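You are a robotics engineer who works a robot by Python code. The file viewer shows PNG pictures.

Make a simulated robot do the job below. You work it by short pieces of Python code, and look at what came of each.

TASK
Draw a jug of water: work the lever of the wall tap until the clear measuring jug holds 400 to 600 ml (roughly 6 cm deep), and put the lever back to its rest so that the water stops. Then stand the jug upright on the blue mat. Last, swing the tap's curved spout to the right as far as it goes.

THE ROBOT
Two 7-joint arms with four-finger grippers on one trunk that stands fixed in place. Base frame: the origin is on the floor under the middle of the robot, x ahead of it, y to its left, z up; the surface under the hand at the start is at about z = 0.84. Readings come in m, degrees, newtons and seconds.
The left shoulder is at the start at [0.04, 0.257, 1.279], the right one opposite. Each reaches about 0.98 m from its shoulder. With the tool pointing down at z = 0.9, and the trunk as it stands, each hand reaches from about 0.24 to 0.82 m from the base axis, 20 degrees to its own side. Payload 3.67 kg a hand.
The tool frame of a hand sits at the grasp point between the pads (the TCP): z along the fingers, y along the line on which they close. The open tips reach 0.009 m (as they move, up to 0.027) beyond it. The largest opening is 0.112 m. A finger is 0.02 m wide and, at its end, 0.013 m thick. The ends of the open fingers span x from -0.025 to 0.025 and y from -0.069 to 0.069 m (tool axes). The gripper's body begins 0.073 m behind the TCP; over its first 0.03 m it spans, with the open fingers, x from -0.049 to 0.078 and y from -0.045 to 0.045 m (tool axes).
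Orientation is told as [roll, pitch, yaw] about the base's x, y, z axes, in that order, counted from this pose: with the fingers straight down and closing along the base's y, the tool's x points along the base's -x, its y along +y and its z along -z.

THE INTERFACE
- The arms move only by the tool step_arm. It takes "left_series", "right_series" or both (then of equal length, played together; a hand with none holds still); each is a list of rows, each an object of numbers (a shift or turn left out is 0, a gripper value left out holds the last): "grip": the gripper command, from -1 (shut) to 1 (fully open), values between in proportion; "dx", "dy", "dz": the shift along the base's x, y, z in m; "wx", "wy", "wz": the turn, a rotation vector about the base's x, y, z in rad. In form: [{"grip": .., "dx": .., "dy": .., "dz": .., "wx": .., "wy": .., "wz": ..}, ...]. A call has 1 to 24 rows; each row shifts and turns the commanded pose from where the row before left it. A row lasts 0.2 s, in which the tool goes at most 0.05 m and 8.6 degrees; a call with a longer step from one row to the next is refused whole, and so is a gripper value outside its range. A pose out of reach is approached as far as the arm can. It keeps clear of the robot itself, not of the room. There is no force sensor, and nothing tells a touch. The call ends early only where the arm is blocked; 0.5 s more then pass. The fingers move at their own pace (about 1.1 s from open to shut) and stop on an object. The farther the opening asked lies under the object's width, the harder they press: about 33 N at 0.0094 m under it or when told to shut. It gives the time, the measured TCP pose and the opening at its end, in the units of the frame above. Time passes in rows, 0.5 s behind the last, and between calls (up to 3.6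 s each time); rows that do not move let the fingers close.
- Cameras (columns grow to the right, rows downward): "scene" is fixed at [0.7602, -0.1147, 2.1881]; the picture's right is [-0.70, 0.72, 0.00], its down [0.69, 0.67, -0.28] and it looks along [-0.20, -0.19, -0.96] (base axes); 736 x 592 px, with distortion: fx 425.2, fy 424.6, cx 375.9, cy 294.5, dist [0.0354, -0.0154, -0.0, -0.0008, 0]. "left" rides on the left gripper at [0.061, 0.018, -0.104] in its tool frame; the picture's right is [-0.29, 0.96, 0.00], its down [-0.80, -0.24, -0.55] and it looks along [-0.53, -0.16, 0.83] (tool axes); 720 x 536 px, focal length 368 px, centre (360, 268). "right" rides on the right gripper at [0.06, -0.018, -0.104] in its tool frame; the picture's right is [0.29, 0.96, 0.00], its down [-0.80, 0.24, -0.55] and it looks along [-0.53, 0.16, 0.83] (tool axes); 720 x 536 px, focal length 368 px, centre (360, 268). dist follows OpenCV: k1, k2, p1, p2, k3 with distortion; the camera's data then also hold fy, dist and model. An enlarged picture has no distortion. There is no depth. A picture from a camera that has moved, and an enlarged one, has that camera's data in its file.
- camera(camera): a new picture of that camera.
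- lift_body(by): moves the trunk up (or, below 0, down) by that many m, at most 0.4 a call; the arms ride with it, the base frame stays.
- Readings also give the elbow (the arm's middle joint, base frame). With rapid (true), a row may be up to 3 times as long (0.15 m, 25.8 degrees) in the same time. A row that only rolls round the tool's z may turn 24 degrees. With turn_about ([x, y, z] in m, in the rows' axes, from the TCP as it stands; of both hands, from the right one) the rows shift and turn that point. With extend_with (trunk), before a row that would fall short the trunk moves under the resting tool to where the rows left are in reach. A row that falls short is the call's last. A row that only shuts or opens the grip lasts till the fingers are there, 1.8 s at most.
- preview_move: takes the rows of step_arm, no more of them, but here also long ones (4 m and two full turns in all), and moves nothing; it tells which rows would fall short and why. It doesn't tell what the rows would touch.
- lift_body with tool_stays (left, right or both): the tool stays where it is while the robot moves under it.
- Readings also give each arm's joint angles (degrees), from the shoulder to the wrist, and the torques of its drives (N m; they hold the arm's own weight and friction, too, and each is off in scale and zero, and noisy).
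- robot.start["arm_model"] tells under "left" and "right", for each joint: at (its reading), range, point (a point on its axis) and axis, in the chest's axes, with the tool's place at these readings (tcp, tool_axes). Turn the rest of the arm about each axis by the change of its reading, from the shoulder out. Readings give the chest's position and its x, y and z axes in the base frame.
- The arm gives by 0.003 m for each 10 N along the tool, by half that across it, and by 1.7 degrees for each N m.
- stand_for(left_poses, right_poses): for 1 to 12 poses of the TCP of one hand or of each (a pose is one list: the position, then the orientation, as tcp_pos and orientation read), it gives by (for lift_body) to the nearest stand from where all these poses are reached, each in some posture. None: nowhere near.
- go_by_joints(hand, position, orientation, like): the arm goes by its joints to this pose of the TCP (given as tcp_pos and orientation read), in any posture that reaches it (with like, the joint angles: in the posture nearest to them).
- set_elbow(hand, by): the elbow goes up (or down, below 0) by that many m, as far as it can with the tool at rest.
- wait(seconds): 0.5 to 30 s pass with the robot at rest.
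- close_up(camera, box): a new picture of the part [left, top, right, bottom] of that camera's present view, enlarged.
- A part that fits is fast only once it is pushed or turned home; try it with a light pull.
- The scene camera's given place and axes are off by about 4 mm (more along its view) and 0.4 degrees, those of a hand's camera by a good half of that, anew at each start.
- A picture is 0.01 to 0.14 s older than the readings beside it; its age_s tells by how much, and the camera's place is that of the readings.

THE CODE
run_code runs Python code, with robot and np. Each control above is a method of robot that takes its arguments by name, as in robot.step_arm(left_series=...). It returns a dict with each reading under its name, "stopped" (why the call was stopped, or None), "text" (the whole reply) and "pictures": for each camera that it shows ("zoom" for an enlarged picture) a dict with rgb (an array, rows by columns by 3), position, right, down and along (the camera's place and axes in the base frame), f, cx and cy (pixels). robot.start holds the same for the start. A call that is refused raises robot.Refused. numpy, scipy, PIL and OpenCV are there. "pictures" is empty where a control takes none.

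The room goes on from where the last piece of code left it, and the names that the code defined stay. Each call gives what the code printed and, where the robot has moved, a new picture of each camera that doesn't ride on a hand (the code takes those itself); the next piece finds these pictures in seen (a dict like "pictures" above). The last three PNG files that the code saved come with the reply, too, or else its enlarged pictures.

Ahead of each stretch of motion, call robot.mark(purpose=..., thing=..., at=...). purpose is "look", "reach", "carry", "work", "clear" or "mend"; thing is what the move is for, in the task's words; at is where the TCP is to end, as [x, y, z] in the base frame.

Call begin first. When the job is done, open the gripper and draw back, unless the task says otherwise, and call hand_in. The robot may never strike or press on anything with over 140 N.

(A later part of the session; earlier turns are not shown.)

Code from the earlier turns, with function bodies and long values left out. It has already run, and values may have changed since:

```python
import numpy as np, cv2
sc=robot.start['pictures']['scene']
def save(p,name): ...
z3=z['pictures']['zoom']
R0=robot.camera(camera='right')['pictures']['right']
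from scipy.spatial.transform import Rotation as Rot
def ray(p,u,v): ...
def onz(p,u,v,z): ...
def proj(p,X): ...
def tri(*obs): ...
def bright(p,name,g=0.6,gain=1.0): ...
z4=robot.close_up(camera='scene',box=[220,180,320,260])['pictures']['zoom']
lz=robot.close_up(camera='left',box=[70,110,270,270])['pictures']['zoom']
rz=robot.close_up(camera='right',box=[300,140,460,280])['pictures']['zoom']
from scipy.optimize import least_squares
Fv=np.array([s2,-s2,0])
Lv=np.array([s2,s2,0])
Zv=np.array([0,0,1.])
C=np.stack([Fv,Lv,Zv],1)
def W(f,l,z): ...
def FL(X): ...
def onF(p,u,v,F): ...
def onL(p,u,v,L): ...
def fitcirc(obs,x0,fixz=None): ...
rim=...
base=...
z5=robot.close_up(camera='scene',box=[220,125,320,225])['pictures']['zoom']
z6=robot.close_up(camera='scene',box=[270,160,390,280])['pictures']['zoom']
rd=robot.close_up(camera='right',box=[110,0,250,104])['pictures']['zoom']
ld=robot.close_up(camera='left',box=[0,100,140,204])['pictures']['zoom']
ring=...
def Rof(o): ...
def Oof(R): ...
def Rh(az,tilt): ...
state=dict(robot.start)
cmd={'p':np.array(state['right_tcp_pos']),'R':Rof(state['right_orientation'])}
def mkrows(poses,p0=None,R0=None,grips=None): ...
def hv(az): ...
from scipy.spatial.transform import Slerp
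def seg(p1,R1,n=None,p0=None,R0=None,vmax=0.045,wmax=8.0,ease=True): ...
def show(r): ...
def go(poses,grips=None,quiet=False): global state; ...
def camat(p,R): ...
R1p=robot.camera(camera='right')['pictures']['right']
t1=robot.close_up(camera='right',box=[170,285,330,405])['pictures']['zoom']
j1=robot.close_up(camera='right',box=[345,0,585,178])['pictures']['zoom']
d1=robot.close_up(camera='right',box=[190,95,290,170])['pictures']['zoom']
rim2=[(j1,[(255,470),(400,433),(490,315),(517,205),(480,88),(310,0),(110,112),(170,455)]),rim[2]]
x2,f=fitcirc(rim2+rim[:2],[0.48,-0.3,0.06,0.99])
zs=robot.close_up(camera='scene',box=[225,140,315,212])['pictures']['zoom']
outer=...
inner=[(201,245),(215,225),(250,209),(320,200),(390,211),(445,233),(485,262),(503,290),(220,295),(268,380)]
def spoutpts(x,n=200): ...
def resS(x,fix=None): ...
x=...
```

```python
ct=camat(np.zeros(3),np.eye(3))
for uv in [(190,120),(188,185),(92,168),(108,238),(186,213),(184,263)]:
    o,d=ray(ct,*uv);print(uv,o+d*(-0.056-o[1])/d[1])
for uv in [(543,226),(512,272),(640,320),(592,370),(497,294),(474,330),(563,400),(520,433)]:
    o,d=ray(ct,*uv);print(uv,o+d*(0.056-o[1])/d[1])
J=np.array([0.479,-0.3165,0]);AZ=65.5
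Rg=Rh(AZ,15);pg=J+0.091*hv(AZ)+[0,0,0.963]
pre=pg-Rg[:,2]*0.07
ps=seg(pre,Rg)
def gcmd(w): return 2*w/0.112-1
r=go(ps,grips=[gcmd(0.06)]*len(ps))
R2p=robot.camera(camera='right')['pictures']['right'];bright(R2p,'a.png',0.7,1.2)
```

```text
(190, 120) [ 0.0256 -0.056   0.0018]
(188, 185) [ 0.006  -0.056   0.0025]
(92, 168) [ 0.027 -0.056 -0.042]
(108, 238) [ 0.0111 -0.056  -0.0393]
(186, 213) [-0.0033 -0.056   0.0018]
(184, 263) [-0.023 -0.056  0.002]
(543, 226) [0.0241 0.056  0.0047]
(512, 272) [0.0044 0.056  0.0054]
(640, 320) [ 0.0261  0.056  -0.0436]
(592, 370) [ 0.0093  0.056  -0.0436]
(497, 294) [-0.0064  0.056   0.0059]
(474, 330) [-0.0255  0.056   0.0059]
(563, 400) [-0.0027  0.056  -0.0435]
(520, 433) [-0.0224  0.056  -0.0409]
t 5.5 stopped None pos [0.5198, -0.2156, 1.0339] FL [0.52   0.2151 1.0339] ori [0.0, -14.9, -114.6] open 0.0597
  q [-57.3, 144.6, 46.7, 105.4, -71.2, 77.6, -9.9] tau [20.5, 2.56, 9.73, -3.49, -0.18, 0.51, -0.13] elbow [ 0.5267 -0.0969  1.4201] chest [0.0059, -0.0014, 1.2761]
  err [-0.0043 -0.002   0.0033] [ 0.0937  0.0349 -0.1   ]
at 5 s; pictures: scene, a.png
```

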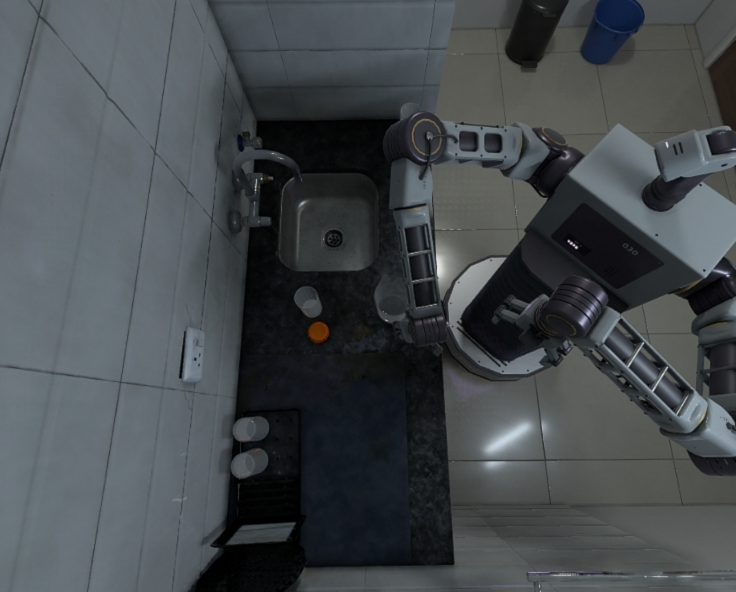

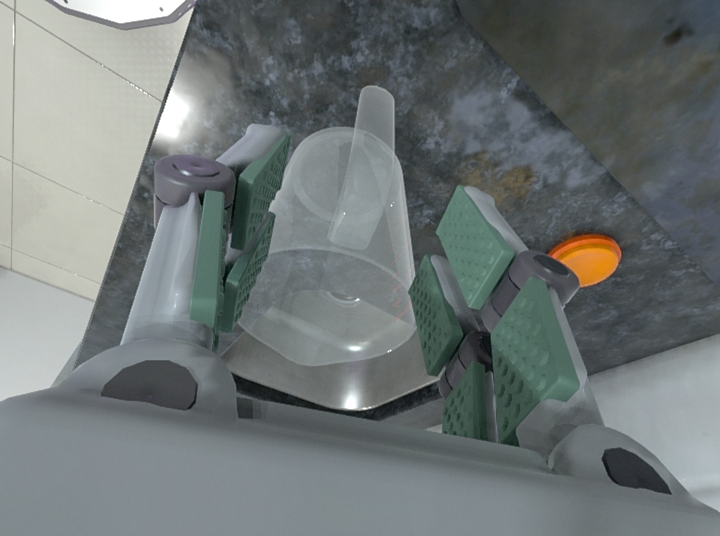

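```python
h2=robot.close_up(camera='right',box=[230,70,470,280])['pictures']['zoom']; bright(h2,'a.png',0.9,1.1)
AM=robot.start['arm_model']['right']
def fk(q,st=None,full=False):
    st=st or state
    Rr=np.eye(3);t=np.zeros(3);pts=[]
    for i in range(7):
        ax=np.array(AM['axis'][i]);ax/=np.linalg.norm(ax);pt=np.array(AM['point'][i])
        pts.append(Rr@pt+t)
        Ri=Rot.from_rotvec(ax*np.radians(q[i]-AM['at'][i])).as_matrix()
        t=Rr@(pt-Ri@pt)+t;Rr=Rr@Ri
    CA=np.array(st['chest axes']).T;cp=np.array(st['chest position'])
    p=CA@(Rr@np.array(AM['tcp'])+t)+cp;R=CA@Rr@np.array(AM['tool_axes']).T
    return (p,R,np.array(pts)@CA.T+cp) if full else (p,R)
p,R=fk(state['right_joint angles']);print(p,Oof(R))
azs=120;Rs=Rh(azs,15)
poses=[(pg,Rg),(pg+[0,0,0.05],Rg),(W(0.76,-0.17,1.01)+0.091*hv(azs),Rs),(W(0.83,-0.2,0.775)+0.091*hv(azs),Rs)]
print(robot.preview_move(right_series=mkrows(poses))['text'])
```

```text
[ 0.5171 -0.2154  1.0355] [   0.1718  -14.9409 -114.5541]
every row is in reach
at 5 s; pictures: scene, a.png
```

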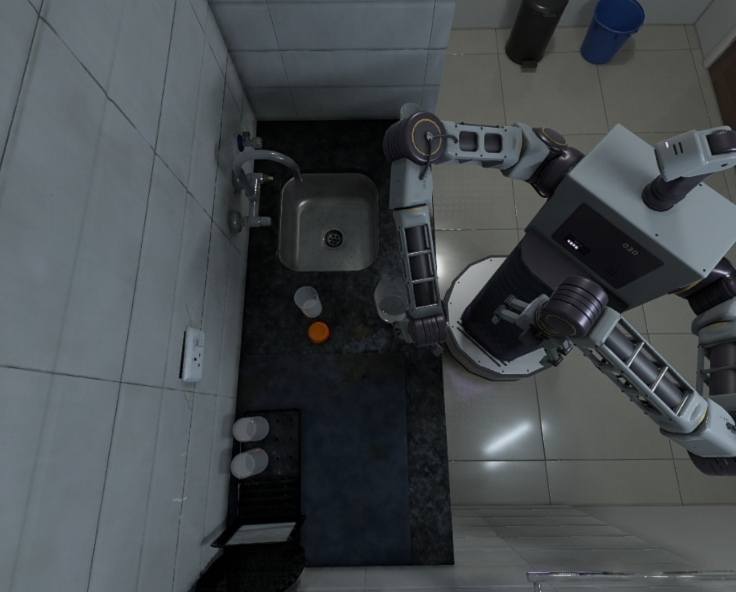

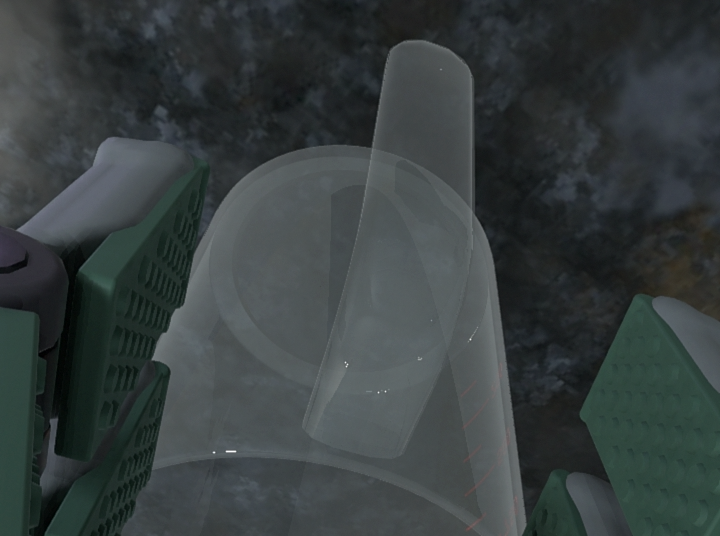

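```python
def rel(X): 
    d=X-J;return np.array([d@hv(AZ),d@hv(AZ+90),X[2]])
X,e=tri((h2,352,442),(j1,492,166),(rz,452,412));print('root',rel(X),e)
X,e=tri((h2,430,50),(rz,492,333),(lz,595,237));print('end',rel(X),e)
for uv,z in [((303,428),0.973),((403,457),0.973),((350,280),0.962),((468,290),0.962),((387,55),0.87),((473,80),0.87)]: print(uv,rel(onz(h2,*uv,z)))
x,f=fitcirc([(h2,[(240,450),(160,463),(400,477),(480,517)]),(R2p,[(237,315),(414,320),(390,352)])]+rim2,[0.48,-0.3,0.06,0.99]);print(x,f)
x,f=fitcirc([(h2,[(335,145),(210,260),(270,160),(440,178),(350,394),(250,355)]),(j1,[(240,246),(393,60),(115,110),(350,192)]),base[2]],[0.48,-0.3,0.06,0.85]);print(x,f)
print(rel(np.array(state['right_tcp_pos'])),rel(cmd['p']))
```

```text
root [ 0.0555 -0.0007  0.9751] [0.0008049655287857326, 0.0015714320157572603, 0.00234664849793244]
end [0.0927 0.0007 0.8666] [0.0015579493574885658, 0.0023014812118881266, 0.003216532591398073]
(303, 428) [0.0539 0.0107 0.973 ]
(403, 457) [ 0.0531 -0.0119  0.973 ]
(350, 280) [0.0858 0.0097 0.962 ]
(468, 290) [ 0.0912 -0.0129  0.962 ]
(387, 55) [0.0911 0.0109 0.87  ]
(473, 80) [ 0.0919 -0.0124  0.87  ]
[ 0.4806 -0.3173  0.0601  0.9855] [ 0.0007  0.0005  0.0001  0.0005 -0.0002 -0.0045 -0.0001 -0.0018  0.0003
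 -0.0023 -0.001  -0.0002  0.0021  0.0021  0.0002  0.0017  0.0016  0.0022
  0.0008 -0.0011 -0.0016 -0.0024  0.0024]
[ 0.4796 -0.3164  0.0499  0.8426] [ 0.0017 -0.0001  0.002   0.001   0.0004  0.0018 -0.0015 -0.0028  0.0003
 -0.0021 -0.0015  0.0012  0.002   0.0004 -0.0027]
[0.1087 0.0047 1.0339] [ 0.1091 -0.      1.0306]
at 5 s; pictures: none, as the robot has not moved
```

```python
pg=J+0.091*hv(AZ)-0.001*hv(AZ+90)+[0,0,0.961]
robot.mark(purpose='reach',thing='measuring jug',at=list(pg))
ps=seg(pg,Rg,n=4)
r=go(ps,grips=[gcmd(0.048)]*4)
print(rel(np.array(state['right_tcp_pos'])),rel(cmd['p']))
R3p=robot.camera(camera='right')['pictures']['right'];bright(R3p,'a.png',0.8,1.1)
```

```text
t 6.6 stopped None pos [0.5158, -0.2356, 0.9604] FL [0.5313 0.1981 0.9604] ori [-0.1, -14.9, -114.6] open 0.0479
  q [-63.2, 144.5, 43.0, 105.2, -76.6, 71.1, -8.6] tau [21.28, 2.46, 9.23, -2.1, -0.26, 0.41, -0.08] elbow [ 0.5354 -0.0888  1.3926] chest [0.0061, -0.0024, 1.2782]
  err [-0.0003 -0.0024 -0.0006] [ 0.0599  0.1255 -0.1258]
[0.0889 0.0001 0.9604] [ 0.091 -0.001  0.961]
at 7 s; pictures: scene, a.png
```

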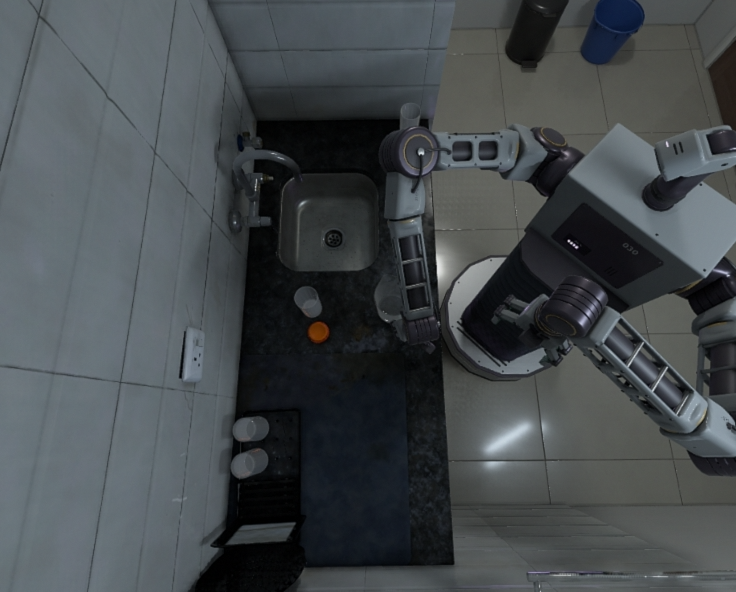

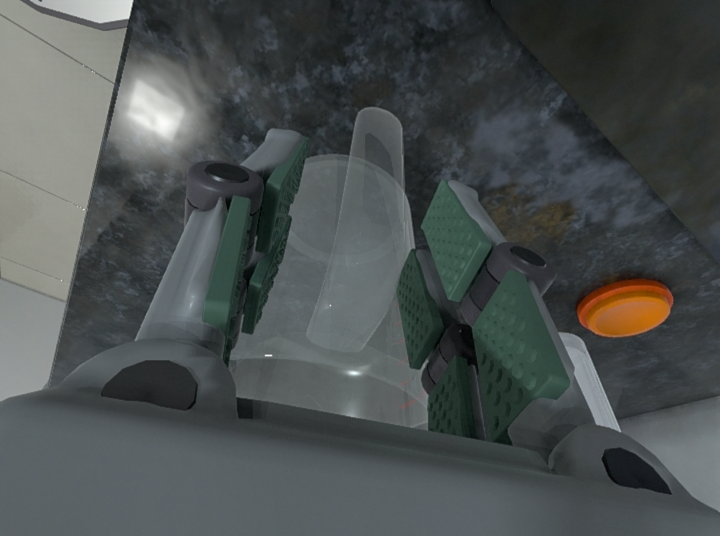

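```python
r=go([(pg,Rg)],grips=[-1])
print(rel(np.array(state['right_tcp_pos'])))
R4p=robot.camera(camera='right')['pictures']['right'];bright(R4p,'a.png',0.8,1.1)
```

```text
t 7.4 stopped None pos [0.5157, -0.2349, 0.9621] FL [0.5308 0.1986 0.9621] ori [-0.3, -15.0, -114.5] open 0.0219
  q [-63.0, 144.3, 43.0, 105.2, -76.6, 71.1, -8.8] tau [21.06, 2.2, 9.16, -2.84, -0.17, 0.58, -0.11] elbow [ 0.5362 -0.0897  1.3924] chest [0.006, -0.0022, 1.2781]
  err [-0.0008 -0.0019  0.0011] [-0.1015  0.2714 -0.0776]
[0.0895 0.0004 0.9621]
at 7 s; pictures: scene, a.png
```

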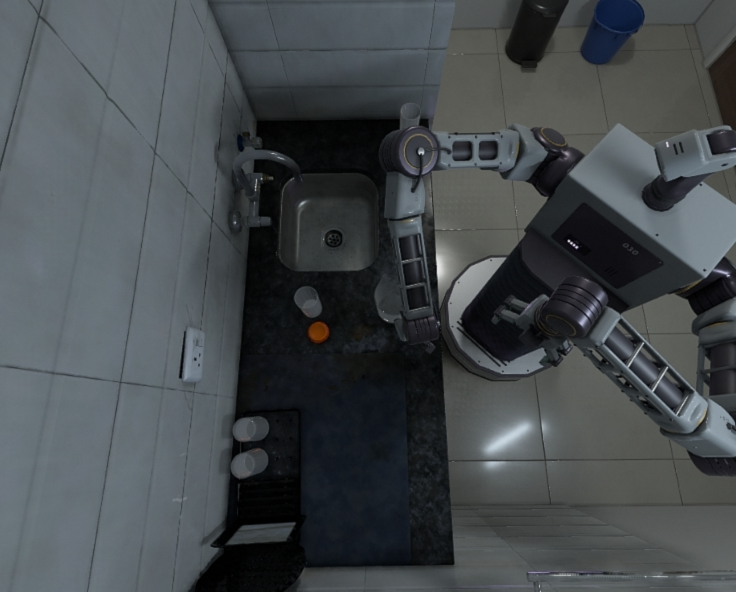

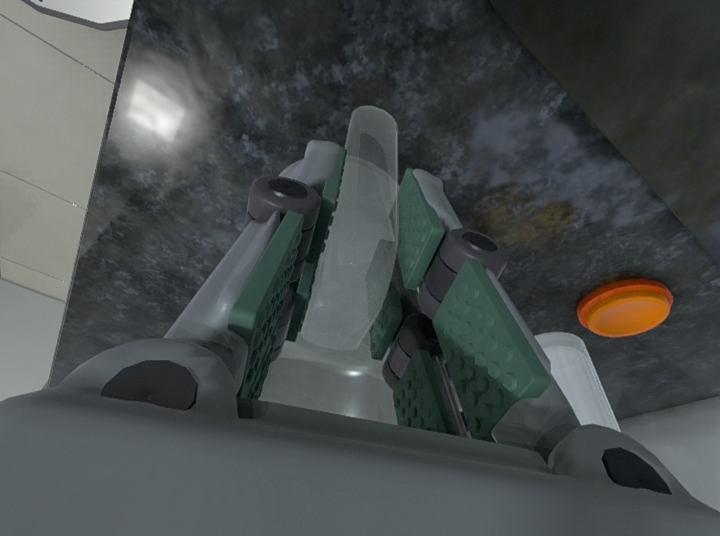

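```python
from scipy.interpolate import PchipInterpolator
def flow(wps,v=0.04,w=7.0,ramp=(2,2),n=None):
    # wps: list of (p,R), starting from the commanded pose; smooth path
    P=np.array([cmd['p']]+[a for a,b in wps]);Rs=[cmd['R']]+[b for a,b in wps]
    RV=np.array([Rot.from_matrix(R@Rs[0].T).as_rotvec() for R in Rs])
    c=[max(np.linalg.norm(P[i+1]-P[i])/v,np.degrees(Rot.from_matrix(Rs[i+1]@Rs[i].T).magnitude())/w) for i in range(len(P)-1)]
    s=np.r_[0,np.cumsum(c)];Pc=P@C;fp=PchipInterpolator(s,Pc);fr=PchipInterpolator(s,RV)
    ss=np.linspace(0,s[-1],600);pp=fp(ss)@C.T;rr=Rot.from_rotvec(fr(ss))
    dc=np.maximum(np.linalg.norm(np.diff(pp,axis=0),axis=1)/v,np.degrees((rr[1:]*rr[:-1].inv()).magnitude())/w)
    cc=np.r_[0,np.cumsum(dc)]
    up=[(i+1)/(ramp[0]+1) for i in range(ramp[0])];dn=[(i+1)/(ramp[1]+1) for i in range(ramp[1])][::-1]
    m=max(0,int(np.ceil(cc[-1]-sum(up)-sum(dn))));wt=np.array(up+[1.]*m+dn)
    si=np.interp(np.cumsum(wt)/wt.sum()*cc[-1],cc,ss)
    out=[(C@fp(t),Rot.from_rotvec(fr(t)).as_matrix()@Rs[0]) for t in si];out[-1]=wps[-1]
    return out
def jugpose(f,l,zb,az): return (W(f,l,zb+0.122)+0.090*hv(az),Rh(az,15))
print(FL(J))
AS=120
wps=[jugpose(0.568,0.105,0.88,67),jugpose(0.66,-0.04,0.895,92),jugpose(0.77,-0.17,0.86,115),jugpose(0.82,-0.198,0.76,AS),jugpose(0.83,-0.2,0.672,AS)]
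ps=flow(wps,v=0.04);print(len(ps))
for p,R in ps: print(FL(p-0.09*hv(np.degrees(np.arctan2(R[1,0],R[0,0])))-[0,0,0.122]))
print(robot.preview_move(right_series=mkrows(ps))['text'])
```

```text
[0.5625 0.1149 0.    ]
18
[0.5637 0.1143 0.8518]
[0.5667 0.1078 0.8765]
[0.584  0.0763 0.8875]
[0.6038 0.044  0.8913]
[0.6241 0.0126 0.8935]
[ 0.6446 -0.018   0.8947]
[ 0.6656 -0.0477  0.8949]
[ 0.687  -0.0766  0.8924]
[ 0.7087 -0.1045  0.8875]
[ 0.7308 -0.1313  0.8801]
[ 0.754  -0.1562  0.8696]
[ 0.7788 -0.176   0.8517]
[ 0.7982 -0.1877  0.8212]
[ 0.8129 -0.1952  0.7864]
[ 0.822  -0.1985  0.749 ]
[ 0.8277 -0.1996  0.7107]
[ 0.8297 -0.2     0.6849]
[ 0.83  -0.2    0.672]
every row is in reach
at 7 s; pictures: scene
```

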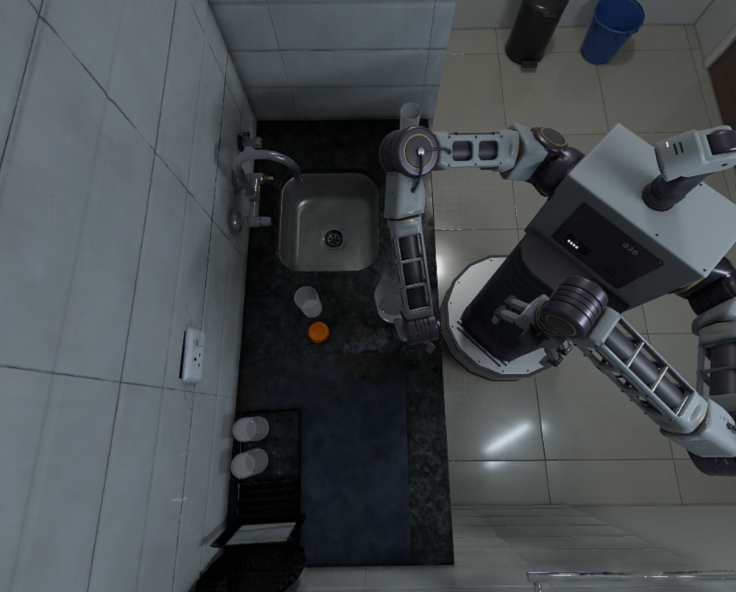

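```python
robot.mark(purpose='carry',thing='measuring jug',at=list(jugpose(0.83,-0.2,0.65,AS)[0]))
r=go(ps)
R5p=robot.camera(camera='right')['pictures']['right'];bright(R5p,'a.png',0.8,1.1)
ld2=robot.close_up(camera='left',box=[0,120,140,224])['pictures']['zoom']; bright(ld2,'b.png',0.7,1.3)
z8=robot.close_up(camera='scene',box=[270,160,390,280])['pictures']['zoom']; bright(z8,'c.png',0.55,1.3)
```

```text
t 11.8 stopped None pos [0.3997, -0.6487, 0.7943] FL [ 0.7413 -0.1761  0.7943] ori [-0.3, -15.1, -59.9] open 0.0219
  q [-34.7, 67.6, 13.2, 98.0, -127.7, 64.2, -111.6] tau [7.08, 17.63, 10.72, 3.86, -0.58, -0.03, -0.06] elbow [ 0.4076 -0.4182  1.1572] chest [0.0041, -0.0037, 1.2776]
  err [-0.0017  0.0006  0.0003] [-0.3057 -0.0219  0.0221]
at 12 s; pictures: scene, a.png, b.png, c.png
```

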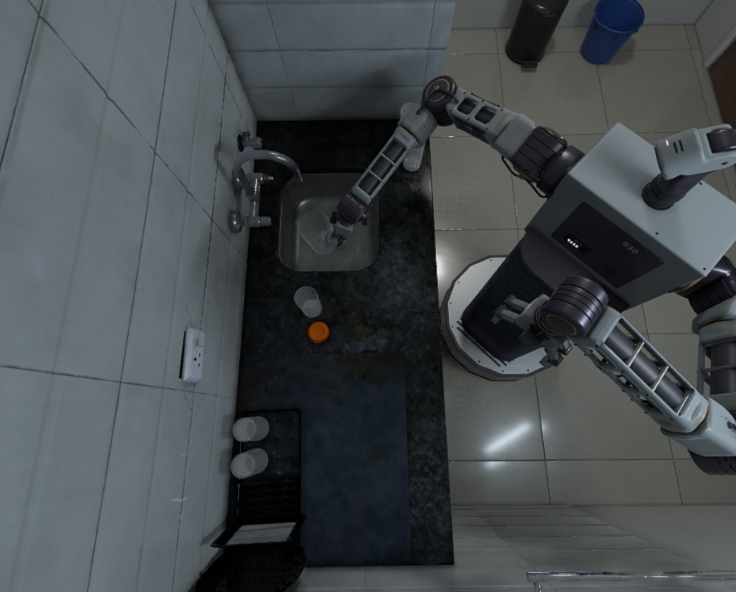

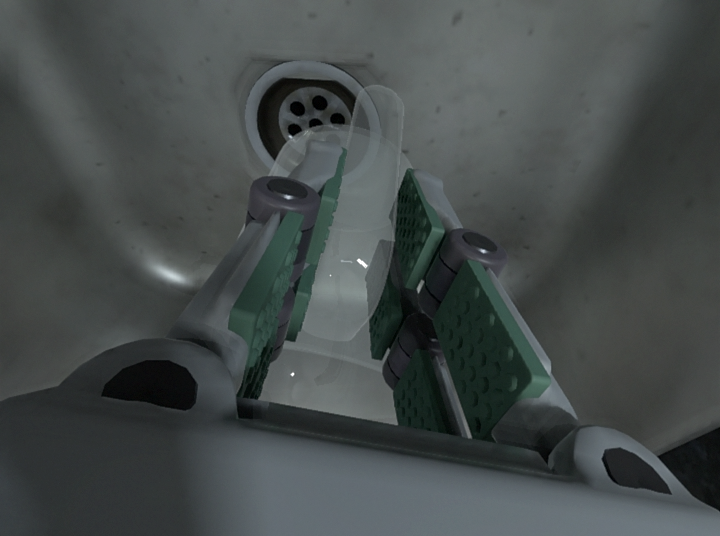

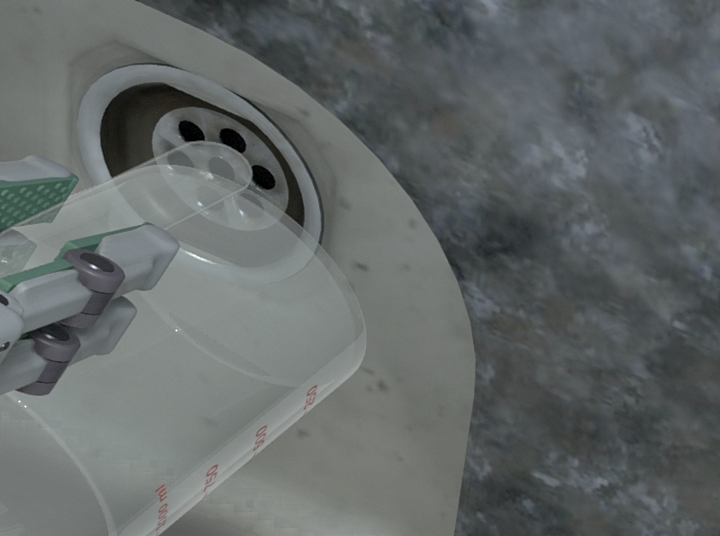

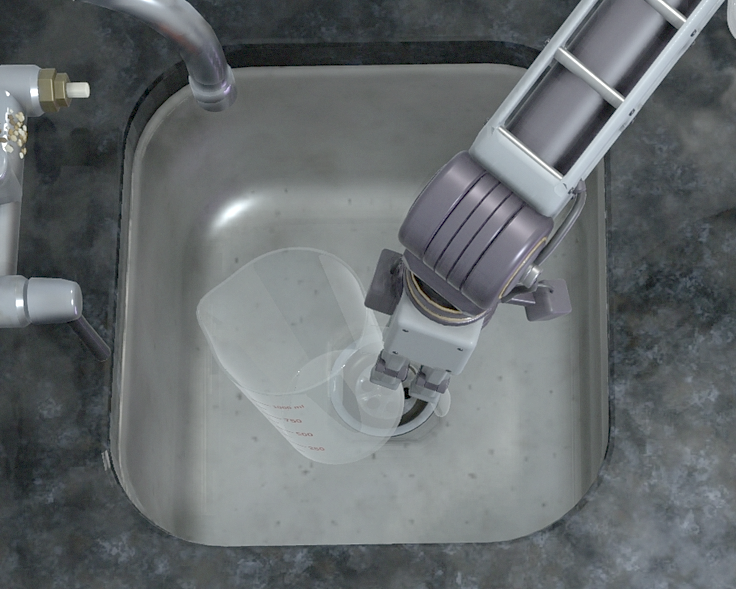

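```python
z9=robot.close_up(camera='scene',box=[290,200,360,265])['pictures']['zoom']; bright(z9,'a.png',0.7,1.6)
r9=robot.close_up(camera='right',box=[220,50,460,230])['pictures']['zoom']; bright(r9,'b.png',0.8,1.4)
r10=robot.close_up(camera='right',box=[220,250,460,430])['pictures']['zoom']; bright(r10,'c.png',0.8,1.4)
```

```text
at 12 s; pictures: a.png, b.png, c.png
```

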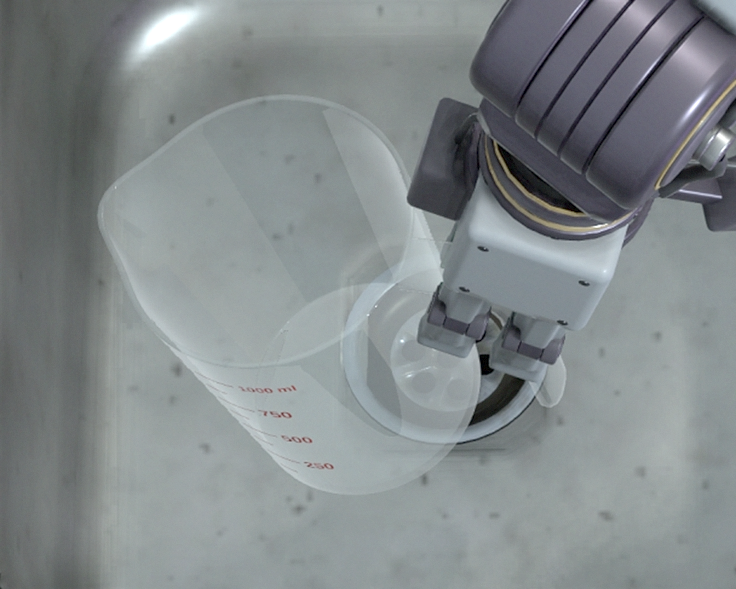

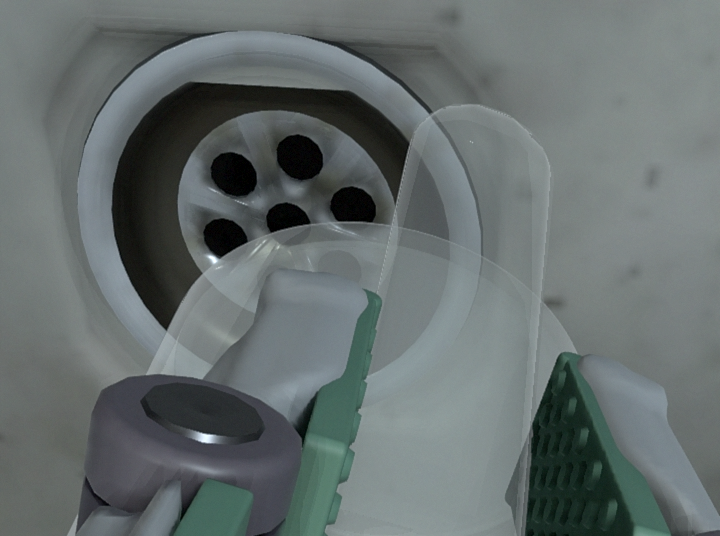

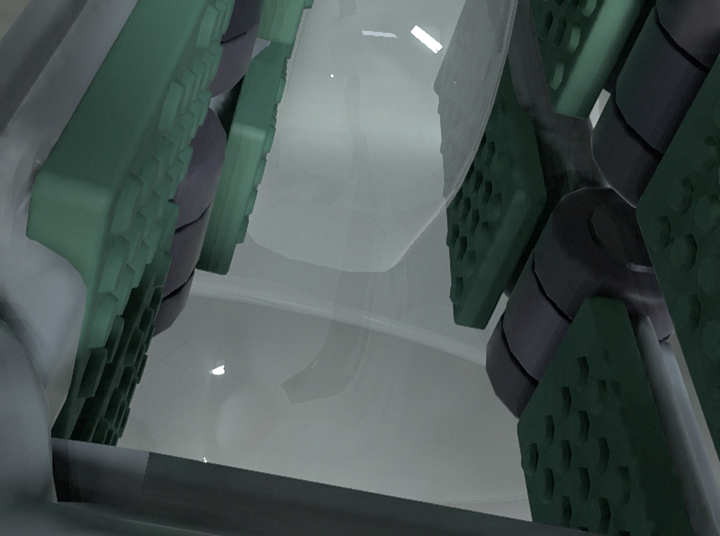

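```python
def jugframe(x):
    # x: F,L,z of base centre, az(deg), pitch about tangential axis (deg, + = lip goes down), roll
    h=hv(x[3]);t=hv(x[3]+90);B=np.stack([h,t,Zv],1)
    return W(*x[:3]),B@Rot.from_euler('yx',[-x[4],x[5]],degrees=True).as_matrix()
th=np.linspace(0,2*np.pi,1440)
def circ(r,h): return np.stack([r*np.cos(th),r*np.sin(th),h+0*th],1)
RIM=circ(0.060,0.1465);BASE=circ(0.0495,0.0015)
def fitjug(obs,x0,free=None):
    def res(x):
        o_,B=jugframe(x);out=[]
        for p,M,pts in obs:
            P=np.atleast_2d(M)@B.T+o_
            for u,v in pts:
                o,d=ray(p,u,v);dd=np.cross(P-o,d)
                if len(P)==1: out+=list(dd[0])
                else: out.append(np.linalg.norm(dd,axis=1).min())
        return np.array(out)
    r=least_squares(res,x0,x_scale=[.01,.01,.01,5,5,5],diff_step=None);return r.x,r.fun
HE=np.array([0.0927,0,0.0266]);HR=np.array([0.0555,0,0.1351]);LIP=np.array([-0.0725,0,0.1455])
obs=[(z9,RIM,[(280,95),(350,111),(400,165),(240,367),(170,345),(330,345),(395,280)]),(z9,BASE,[(350,494),(420,478),(465,435),(300,481)]),(z9,LIP,[(99,210)]),(z9,HE,[(553,403)]),
 (r9,BASE,[(350,222),(250,243),(450,243),(540,305),(190,295)]),(r9,HE,[(490,116)]),(r10,HR,[(318,258)]),(r10,RIM,[(200,290),(350,312),(480,352)]),
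 (ld2,BASE,[(200,171),(290,225),(350,290),(367,335)]),(ld2,HE,[(238,160)])]
x,f=fitjug(obs,[0.82,-0.2,0.67,120,3,0]);print(x,np.sqrt(np.mean(f**2)));xj=x
o_,B=jugframe(x);print('lowest',(BASE@B.T+o_)[:,2].min()-0.0015,'rim c',FL(o_+B[:,2]*0.1465))
x,f=fitcirc([(r9,[(250,31),(78,200),(482,260),(120,82),(400,80),(110,300)]),(d1,[(310,140),(185,245),(523,330),(400,452),(450,200),(250,375)]),ring[1]],[0.39,-0.7,0.04,0.65]);print(x,FL([x[0],x[1],x[3]]),f)
print(FL(tri((r9,288,222),(d1,367,281),(rd,344,217))[0]))
```

```text
[  0.808   -0.1965   0.6602 119.4193   9.5626  -0.5427] 0.001165867756223745
lowest 0.6519733310895007 rim c [ 0.8311 -0.2044  0.8047]
[ 0.394  -0.7034  0.0449  0.6549] [ 0.776  -0.2188  0.6549] [ 0.0015 -0.0002 -0.      0.0015  0.0022 -0.0019  0.0016  0.0026 -0.0021
 -0.0016 -0.001  -0.0019 -0.0015  0.0025 -0.0019  0.0017 -0.0034  0.0018]
[ 0.7753 -0.2193  0.644 ]
at 12 s; pictures: none, as the robot has not moved
```

```python
def jug_in_tool(x,st):
    o_,B=jugframe(x);p=np.array(st['right_tcp_pos']);R=Rof(st['right_orientation']);return R.T@(o_-p),R.T@B
def camtool(pic,st):
    p=np.array(st['right_tcp_pos']);R=Rof(st['right_orientation']);q=dict(pic)
    q['position']=R.T@(np.array(pic['position'])-p)
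    for k in('right','down','along'):q[k]=R.T@np.array(pic[k])
    return q
st_grip=dict(right_tcp_pos=[0.5157,-0.2349,0.9621],right_orientation=[-0.3,-15.0,-114.5])
x0=[0.5625,0.1149,0.84,65.5,0,0]
t0,B0=jug_in_tool(x0,st_grip);t1_,B1=jug_in_tool(xj,state)
D=B1@B0.T;tt=t1_-D@t0;print(np.degrees(Rot.from_matrix(D).as_rotvec()),tt)
A=(np.eye(3)-D)[np.ix_([0,2],[0,2])];pv=np.linalg.solve(A,tt[[0,2]]);print('pivot tool x,z',pv,'in jug',B0.T@(np.array([pv[0],0,pv[1]])-t0))
for nm,(t,B) in dict(before=(t0,B0),after=(t1_,B1)).items():
    for c in [(-0.025,0.011,0.026),(-0.025,0.011,-0.022),(0.025,0.011,0.026),(0.025,0.011,-0.022),(0.005,0.011,0.026),(0.005,0.011,-0.022),(-0.005,0.011,-0.022)]:
        q=B.T@(np.array(c)-t);print(nm,c,q,'gap',round(np.hypot(q[0],q[1])-(0.0495+0.0105*q[2]/0.1465),4))
p=np.array(state['right_tcp_pos']);R=Rof(state['right_orientation'])
print(proj(z8,[p+R@np.array(c) for c in[(0.06,-0.018,-0.104),(0.078,0.045,-0.073),(0.078,-0.045,-0.103),(-0.049,0,-0.09)]]))
for z in (0.85,0.88,0.92): print([R.T@(onz(z8,u,v,z)-p) for u,v in[(571,312),(563,280),(528,320)]])
```

```text
[-0.4131  9.6631  0.7169] [-0.002  -0.0036 -0.0007]
pivot tool x,z [-0.005   0.0114] in jug [0.0817 0.0005 0.1124]
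before (-0.025, 0.011, 0.026) [ 0.0586 -0.0104  0.1034] gap 0.0026
before (-0.025, 0.011, -0.022) [ 0.071  -0.0107  0.1498] gap 0.0116
before (0.025, 0.011, 0.026) [ 0.1069 -0.0104  0.0905] gap 0.0514
before (0.025, 0.011, -0.022) [ 0.1193 -0.0107  0.1368] gap 0.0605
before (0.005, 0.011, 0.026) [ 0.0876 -0.0104  0.0956] gap 0.0318
before (0.005, 0.011, -0.022) [ 0.1    -0.0107  0.142 ] gap 0.0409
before (-0.005, 0.011, -0.022) [ 0.0903 -0.0107  0.1446] gap 0.0311
after (-0.025, 0.011, 0.026) [ 0.0575 -0.0141  0.1072] gap 0.0021
after (-0.025, 0.011, -0.022) [ 0.0776 -0.0147  0.1508] gap 0.0186
after (0.025, 0.011, 0.026) [ 0.103  -0.0134  0.0864] gap 0.0482
after (0.025, 0.011, -0.022) [ 0.123 -0.014  0.13 ] gap 0.065
after (0.005, 0.011, 0.026) [ 0.0848 -0.0137  0.0947] gap 0.0296
after (0.005, 0.011, -0.022) [ 0.1048 -0.0143  0.1383] gap 0.0464
after (-0.005, 0.011, -0.022) [ 0.0957 -0.0144  0.1425] gap 0.0371
[[527.6068 314.9688]
 [519.1142 420.5101]
 [561.7694 289.316 ]
 [365.0992 293.1052]]
[array([ 0.0913, -0.0408, -0.0821]), array([ 0.0802, -0.0633, -0.079 ]), array([ 0.0646, -0.0275, -0.075 ])]
[array([ 0.0872, -0.0271, -0.1122]), array([ 0.0763, -0.0491, -0.1091]), array([ 0.0611, -0.0141, -0.1052])]
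[array([ 0.0817, -0.0087, -0.1522]), array([ 0.0712, -0.0301, -0.1492]), array([ 0.0564,  0.0039, -0.1454])]
at 12 s; pictures: none, as the robot has not moved
```

```python
AS=108
oT,BT=jugframe([0.834,-0.2,0.653,AS,0,0])
RT=Rh(AS,24.6);pT=oT-RT@np.array([t1_[0],0,t1_[2]])
print(FL(pT),FL(cmd['p']),FL(onz(z6,210,400,0.652)))
for c in [(0.091,-0.041,-0.082),(0.087,-0.03,-0.112),(0.08,-0.06,-0.08),(0.078,0.045,-0.073)]: print(FL(pT+RT@np.array(c)))
sl=Slerp([0,1],Rot.from_matrix([cmd['R'],RT]));p0=cmd['p'].copy()
ps=[]
for a,b in [(0.3,0.0),(0.7,0.25),(0.95,0.6),(1,0.88),(1,1)]:
    q=p0+(pT-p0)*a;q[2]=p0[2]+(pT[2]-p0[2])*b;ps.append((q,sl(a).as_matrix()))
robot.mark(purpose='carry',thing='measuring jug',at=list(pT))
r=go(ps)
r9=robot.close_up(camera='right',box=[220,50,460,230])['pictures']['zoom']; bright(r9,'a.png',0.8,1.4)
ld2=robot.close_up(camera='left',box=[0,120,140,224])['pictures']['zoom']; bright(ld2,'b.png',0.7,1.3)
z9=robot.close_up(camera='scene',box=[290,200,360,265])['pictures']['zoom']; bright(z9,'c.png',0.7,1.6)
```

```text
[ 0.753  -0.1587  0.7737] [ 0.7431 -0.1767  0.794 ] [ 0.9132 -0.2097  0.652 ]
[ 0.6303 -0.1422  0.8104]
[ 0.6274 -0.1284  0.8394]
[ 0.6313 -0.1641  0.8132]
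[ 0.6832 -0.0727  0.8076]
t 13.7 stopped None pos [0.4193, -0.6441, 0.7752] FL [ 0.7519 -0.159   0.7752] ori [-0.1, -24.4, -71.9] open 0.0219
  q [-21.5, 64.7, -1.3, 97.2, -144.2, 67.9, -91.1] tau [9.2, 19.35, 10.8, 5.5, -0.95, 0.17, -0.16] elbow [ 0.4151 -0.3927  1.1303] chest [0.0043, -0.0027, 1.2779]
  err [-0.0011 -0.0002  0.0015] [0.0095 0.2195 0.0585]
at 14 s; pictures: scene, a.png, b.png, c.png
```

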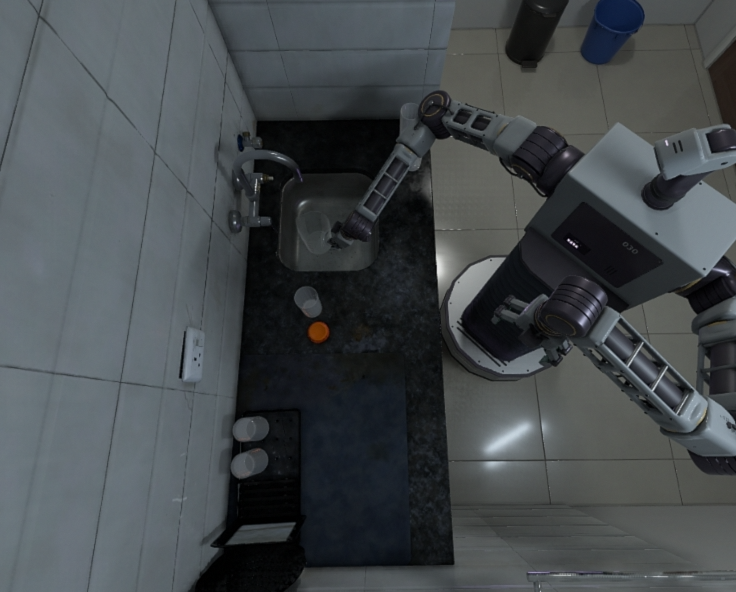

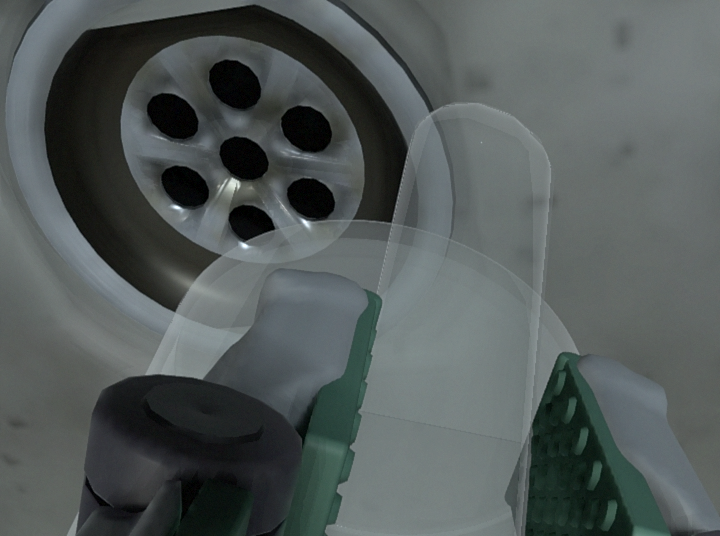

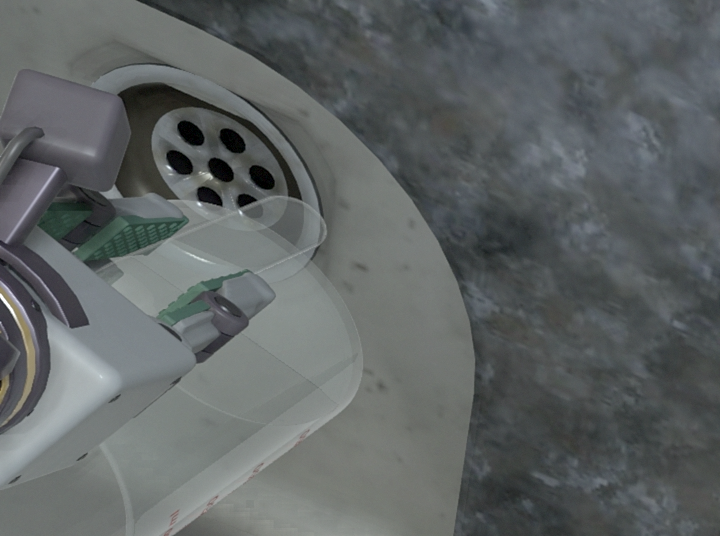

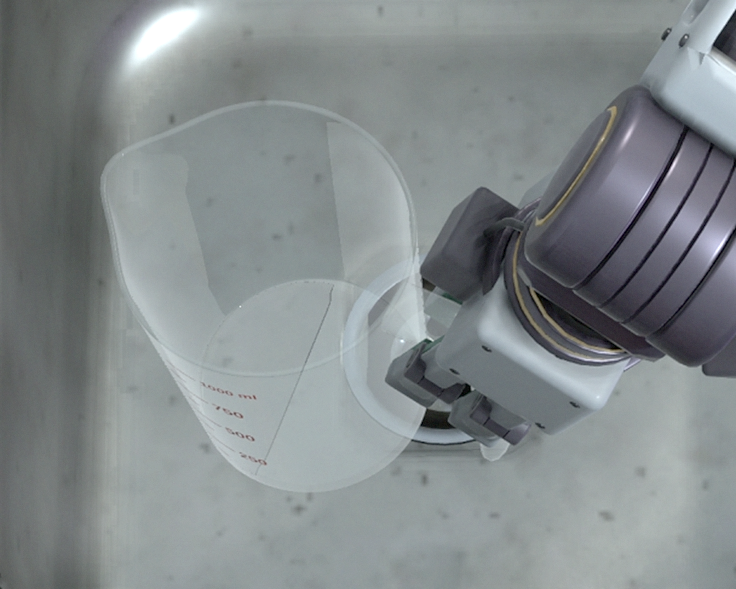

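```python
obs=[(z9,RIM,[(275,101),(350,123),(405,185),(240,376),(160,342),(330,362),(395,305)]),(z9,BASE,[(310,491),(370,477),(410,440),(255,478)]),(z9,LIP,[(103,168)]),(z9,HE,[(494,456)]),
 (r9,BASE,[(350,220),(250,240),(450,240),(540,303),(190,292)]),(r9,HE,[(490,114)]),
 (ld2,BASE,[(290,243),(345,300),(363,360)]),(ld2,HE,[(305,212)])]
xj2,f=fitjug(obs,[0.83,-0.2,0.653,108,0,0]);print(xj2,np.sqrt(np.mean(f**2)))
HUB=W(0.94,-0.125,1.004)
RL=Rh(113,68);pL=W(0.933,-0.1245,0.951)
preL=pL-RL[:,2]*0.06
p0=cmd['p'];Rc=cmd['R']
wps=[(p0-Rc[:,2]*0.03+[0,0,0.025],Rc),(W(0.765,-0.125,0.905),Rh(110,36)),(W(0.815,-0.098,0.965),Rh(113,60)),(preL,RL)]
ps=flow(wps,v=0.04,w=7.5);print(len(ps))
for p,R in ps: print(FL(p),[FL(p+R@np.array(c)) for c in [(0.091,-0.041,-0.082),(0.087,-0.03,-0.112),(-0.025,0,0.025)]])
def leverpose(a):
    Q=Rot.from_rotvec(Fv*np.radians(a)).as_matrix();return HUB+Q@(pL-HUB),Q@RL
print(robot.preview_move(right_series=mkrows(ps+[leverpose(a) for a in (0,15,30,45,60)]))['text'])
print('glasses',[FL(onz(sc,u,v,z)) for u,v,z in [(410,110,0.95),(414,138,0.95),(407,135,0.84),(411,163,0.84)]])
```

```text
[  0.8325  -0.202    0.6527 107.8493   0.2268  -0.8393] 0.0011532720265995861
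11
[ 0.7488 -0.1582  0.7856] [array([ 0.6261, -0.1417,  0.8223]), array([ 0.6232, -0.1278,  0.8512]), array([ 0.7784, -0.1732,  0.7733])]
[ 0.7431 -0.1555  0.8099] [array([ 0.6204, -0.139 ,  0.8466]), array([ 0.6175, -0.1252,  0.8755]), array([ 0.7726, -0.1706,  0.7976])]
[ 0.7441 -0.1481  0.8466] [array([ 0.6207, -0.1317,  0.881 ]), array([ 0.6173, -0.1176,  0.9098]), array([ 0.7739, -0.1631,  0.8349])]
[ 0.7543 -0.1354  0.8806] [array([ 0.6283, -0.1199,  0.9046]), array([ 0.6224, -0.1048,  0.9324]), array([ 0.7851, -0.1504,  0.8719])]
[ 0.768  -0.1224  0.9111] [array([ 0.6399, -0.1085,  0.9206]), array([ 0.6308, -0.0922,  0.9468]), array([ 0.7998, -0.1371,  0.9065])]
[ 0.7796 -0.112   0.9329] [array([ 0.6511, -0.1004,  0.9275]), array([ 0.6388, -0.083 ,  0.9517]), array([ 0.812 , -0.1262,  0.9326])]
[ 0.7919 -0.1035  0.9498] [array([ 0.6646, -0.0947,  0.9295]), array([ 0.6495, -0.0765,  0.9513]), array([ 0.8243, -0.1171,  0.9539])]
[ 0.8098 -0.0982  0.963 ] [array([ 0.6856, -0.0922,  0.928 ]), array([ 0.6679, -0.0732,  0.9471]), array([ 0.8416, -0.1111,  0.9713])]
[ 0.8441 -0.0994  0.9709] [array([ 0.7238, -0.095 ,  0.924 ]), array([ 0.7044, -0.0754,  0.9406]), array([ 0.875 , -0.1118,  0.9827])]
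[ 0.869  -0.1019  0.9731] [array([ 0.7506, -0.0984,  0.9215]), array([ 0.7306, -0.0784,  0.9369]), array([ 0.8994, -0.1142,  0.9863])]
[ 0.8814 -0.1037  0.9735] [array([ 0.764 , -0.1004,  0.9198]), array([ 0.7437, -0.0804,  0.9348]), array([ 0.9116, -0.1159,  0.9873])]
every row is in reach
glasses [array([ 0.4867, -0.5655,  0.95  ]), array([ 0.4771, -0.4536,  0.95  ]), array([ 0.4898, -0.5476,  0.84  ]), array([ 0.4793, -0.4299,  0.84  ])]
at 14 s; pictures: scene
```

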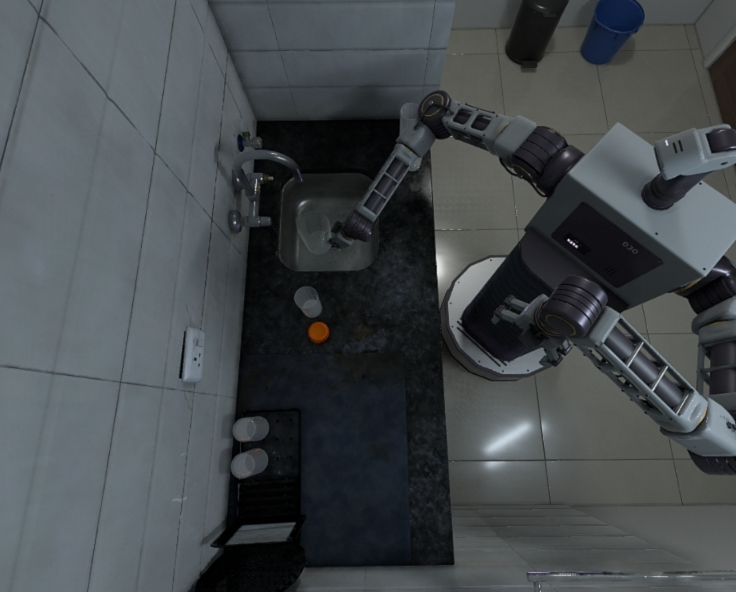

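```python
RNG=np.array(AM['range'])
def ikstep(q,p,R,it=30):
    q=np.array(q,float)
    for _ in range(it):
        p0,R0_=fk(q);e=np.r_[p-p0,0.3*Rot.from_matrix(R@R0_.T).as_rotvec()]
        if np.linalg.norm(e)<1e-4:break
        Jm=np.zeros((6,7))
        for i in range(7):
            q2=q.copy();q2[i]+=0.01;p2,R2=fk(q2);Jm[:,i]=np.r_[p2-p0,0.3*Rot.from_matrix(R2@R0_.T).as_rotvec()]/np.radians(0.01)
        dq=Jm.T@np.linalg.solve(Jm@Jm.T+1e-5*np.eye(6),e);dq*=min(1,0.1/np.abs(dq).max())
        q=np.clip(q+np.degrees(dq),RNG[:,0],RNG[:,1])
    return q
def simarm(poses,q=None):
    q=state['right_joint angles'] if q is None else q
    for p,R in poses:
        q=ikstep(q,p,R);_,_,pts=fk(q,full=True);print(np.round(q),'elbow',FL(pts[3]),'wrist',FL(pts[5]))
    return q
_=simarm(ps[::2]+[leverpose(a) for a in (0,15,30,45,60)])
```

```text
[ -22.   65.   -1.   98. -144.   69.  -91.] elbow [ 0.4184 -0.3965  1.13  ] wrist [ 0.6668 -0.1163  0.9869]
[ -29.   70.    9.  106. -140.   74.  -89.] elbow [ 0.4243 -0.4087  1.1623] wrist [ 0.6585 -0.1048  1.0462]
[ -25.   75.    6.  110. -148.   79.  -83.] elbow [ 0.4466 -0.399   1.1873] wrist [ 0.6455 -0.0659  1.0866]
[ -12.   77.   -8.  112. -162.   83.  -79.] elbow [ 0.4606 -0.3849  1.1876] wrist [ 0.632  -0.0366  1.0875]
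[  16.   79.  -39.  105. -164.   82.  -74.] elbow [ 0.4856 -0.3601  1.2014] wrist [ 0.657  -0.0234  1.0674]
[  33.   78.  -56.   98. -164.   79.  -72.] elbow [ 0.4976 -0.3447  1.2059] wrist [ 0.6885 -0.0248  1.058 ]
[  47.   76.  -73.   86. -164.   70.  -70.] elbow [ 0.5104 -0.3247  1.2074] wrist [ 0.741  -0.0459  1.0349]
[  53.   79.  -78.   88. -164.   63.  -59.] elbow [ 0.5081 -0.3344  1.2241] wrist [ 0.7424 -0.0576  1.0532]
[  53.   82.  -77.   90. -164.   54.  -48.] elbow [ 0.5019 -0.347   1.2347] wrist [ 0.7427 -0.0729  1.0687]
[  52.   85.  -76.   91. -164.   45.  -36.] elbow [ 0.4946 -0.3596  1.2448] wrist [ 0.7427 -0.0914  1.08  ]
[  51.   87.  -75.   92. -164.   36.  -20.] elbow [ 0.487  -0.371   1.2544] wrist [ 0.7426 -0.1121  1.0861]
at 14 s; pictures: none, as the robot has not moved
```

```python
for az,tl in [(118,58),(115,55),(120,52)]:
    RL=Rh(az,tl);pL=W(0.932,-0.1245,0.947);preL=pL-RL[:,2]*0.06
    wps=[(p0-Rc[:,2]*0.03+[0,0,0.025],Rc),(W(0.768,-0.13,0.905),Rh(111,33)),(W(0.82,-0.106,0.968),Rh(az-1,tl-7)),(preL,RL)]
    ps=flow(wps,v=0.04,w=7.5);print(az,tl,len(ps))
    _=simarm(ps[3::2]+[leverpose(a) for a in (-30,0,20,45)])
```

```text
118 58 10
[ -29.   72.   11.  108. -141.   76.  -89.] elbow [ 0.4323 -0.407   1.1741] wrist [ 0.6587 -0.0911  1.0757]
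[ -25.   78.    8.  111. -150.   77.  -85.] elbow [ 0.4533 -0.3977  1.2027] wrist [ 0.6518 -0.0627  1.1075]
[  -9.   79.   -8.  106. -162.   75.  -85.] elbow [ 0.4675 -0.3822  1.2013] wrist [ 0.673  -0.0523  1.1032]
[   5.   78.  -21.  100. -164.   71.  -85.] elbow [ 0.4775 -0.3693  1.1985] wrist [ 0.7038 -0.0546  1.0962]
[  37.   73.  -59.   84. -164.   78. -101.] elbow [ 0.5061 -0.3217  1.1859] wrist [ 0.7495 -0.0438  1.0304]
[  34.   78.  -55.   87. -163.   62.  -82.] elbow [ 0.4989 -0.3441  1.2095] wrist [ 0.7525 -0.0695  1.0644]
[  32.   83.  -53.   89. -157.   49.  -68.] elbow [ 0.4921 -0.3596  1.2283] wrist [ 0.7525 -0.0935  1.0797]
[  28.   87.  -53.   90. -158.   31.  -44.] elbow [ 0.4834 -0.3751  1.2516] wrist [ 0.7525 -0.1285  1.0859]
115 55 10
[ -30.   72.   11.  108. -141.   76.  -89.] elbow [ 0.4311 -0.4076  1.1731] wrist [ 0.6584 -0.0931  1.0726]
[ -23.   78.    6.  110. -147.   78.  -85.] elbow [ 0.4564 -0.3951  1.2043] wrist [ 0.6574 -0.0613  1.1099]
[  -3.   76.  -10.  104. -160.   78.  -88.] elbow [ 0.4695 -0.3747  1.1874] wrist [ 0.6859 -0.0454  1.1138]
[   5.   73.  -16.   98. -164.   75.  -91.] elbow [ 0.4748 -0.3602  1.1702] wrist [ 0.7154 -0.0456  1.1085]
[  41.   72.  -63.   81. -164.   80. -101.] elbow [ 0.5117 -0.3107  1.1846] wrist [ 0.7599 -0.0341  1.0344]
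[  39.   78.  -58.   86. -158.   64.  -84.] elbow [ 0.5031 -0.3374  1.2091] wrist [ 0.7616 -0.0624  1.0741]
[  36.   82.  -56.   88. -151.   51.  -72.] elbow [ 0.4949 -0.3559  1.2287] wrist [ 0.7616 -0.0901  1.0912]
[  32.   88.  -55.   89. -147.   31.  -53.] elbow [ 0.4842 -0.3743  1.2533] wrist [ 0.7616 -0.1303  1.0978]
120 52 10
[ -29.   72.   11.  108. -141.   76.  -89.] elbow [ 0.4314 -0.4073  1.1729] wrist [ 0.6581 -0.0923  1.0726]
[ -27.   77.   11.  110. -146.   76.  -89.] elbow [ 0.4506 -0.3996  1.2004] wrist [ 0.6591 -0.0685  1.1133]
[ -11.   83.   -5.  105. -152.   70.  -88.] elbow [ 0.4723 -0.384   1.227 ] wrist [ 0.6895 -0.0629  1.1248]
[  -2.   77.  -10.   99. -158.   69.  -94.] elbow [ 0.4717 -0.3747  1.1941] wrist [ 0.7179 -0.0671  1.1203]
[  37.   73.  -56.   83. -164.   77. -107.] elbow [ 0.5067 -0.3213  1.1872] wrist [ 0.763  -0.0452  1.0502]
[  33.   79.  -51.   87. -154.   59.  -90.] elbow [ 0.4971 -0.3486  1.2145] wrist [ 0.7635 -0.0793  1.0834]
[  30.   84.  -50.   88. -147.   44.  -77.] elbow [ 0.4893 -0.365   1.2359] wrist [ 0.7635 -0.1092  1.0942]
[  26.   89.  -50.   89. -147.   23.  -55.] elbow [ 0.4809 -0.379   1.2592] wrist [ 0.7635 -0.1488  1.0925]
at 14 s; pictures: none, as the robot has not moved
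```

```python
stA=dict(right_tcp_pos=[0.3997,-0.6487,0.7943],right_orientation=[-0.3,-15.1,-59.9])
cA=camtool(z9,stA);cB=camtool(z9,state)
for a,b in [((443,98),(484,186)),((410,203),(422,268)),((462,218),(462,303)),((470,195),(478,315)),((445,280),(434,357))]:
    print(tri((cA,*a),(cB,*b)))
for z in (0.86,0.88,0.90,0.92):
    print(z,[Rof(stA['right_orientation']).T@(onz(z9,u,v,z)-np.array(stA['right_tcp_pos'])) for u,v in [(443,98),(410,203),(462,218)]])
```

```text
(array([-0.0471, -0.0182, -0.1277]), [9.536649154664149e-05, 9.53664915468104e-05])
(array([-0.0457,  0.004 , -0.0789]), [0.00018443644568204198, 0.00018443644568198078])
(array([-0.0277,  0.0117, -0.0963]), [0.0018817004434045668, 0.0018817004434044512])
(array([-0.0329,  0.043 , -0.1882]), [0.003437859158418642, 0.0034378591584186473])
(array([-0.0262,  0.0333, -0.0887]), [0.0012392233545782687, 0.0012392233545782554])
0.86 [array([-0.0446, -0.0512, -0.0558]), array([-0.0448, -0.0059, -0.0559]), array([-0.0248, -0.0048, -0.0613])]
0.88 [array([-0.0453, -0.0418, -0.0763]), array([-0.0455,  0.0028, -0.0765]), array([-0.0258,  0.0039, -0.0818])]
0.9 [array([-0.046 , -0.0324, -0.0969]), array([-0.0462,  0.0115, -0.0971]), array([-0.0268,  0.0126, -0.1023])]
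0.92 [array([-0.0467, -0.023 , -0.1175]), array([-0.0469,  0.0202, -0.1176]), array([-0.0278,  0.0213, -0.1228])]
at 14 s; pictures: none, as the robot has not moved
```

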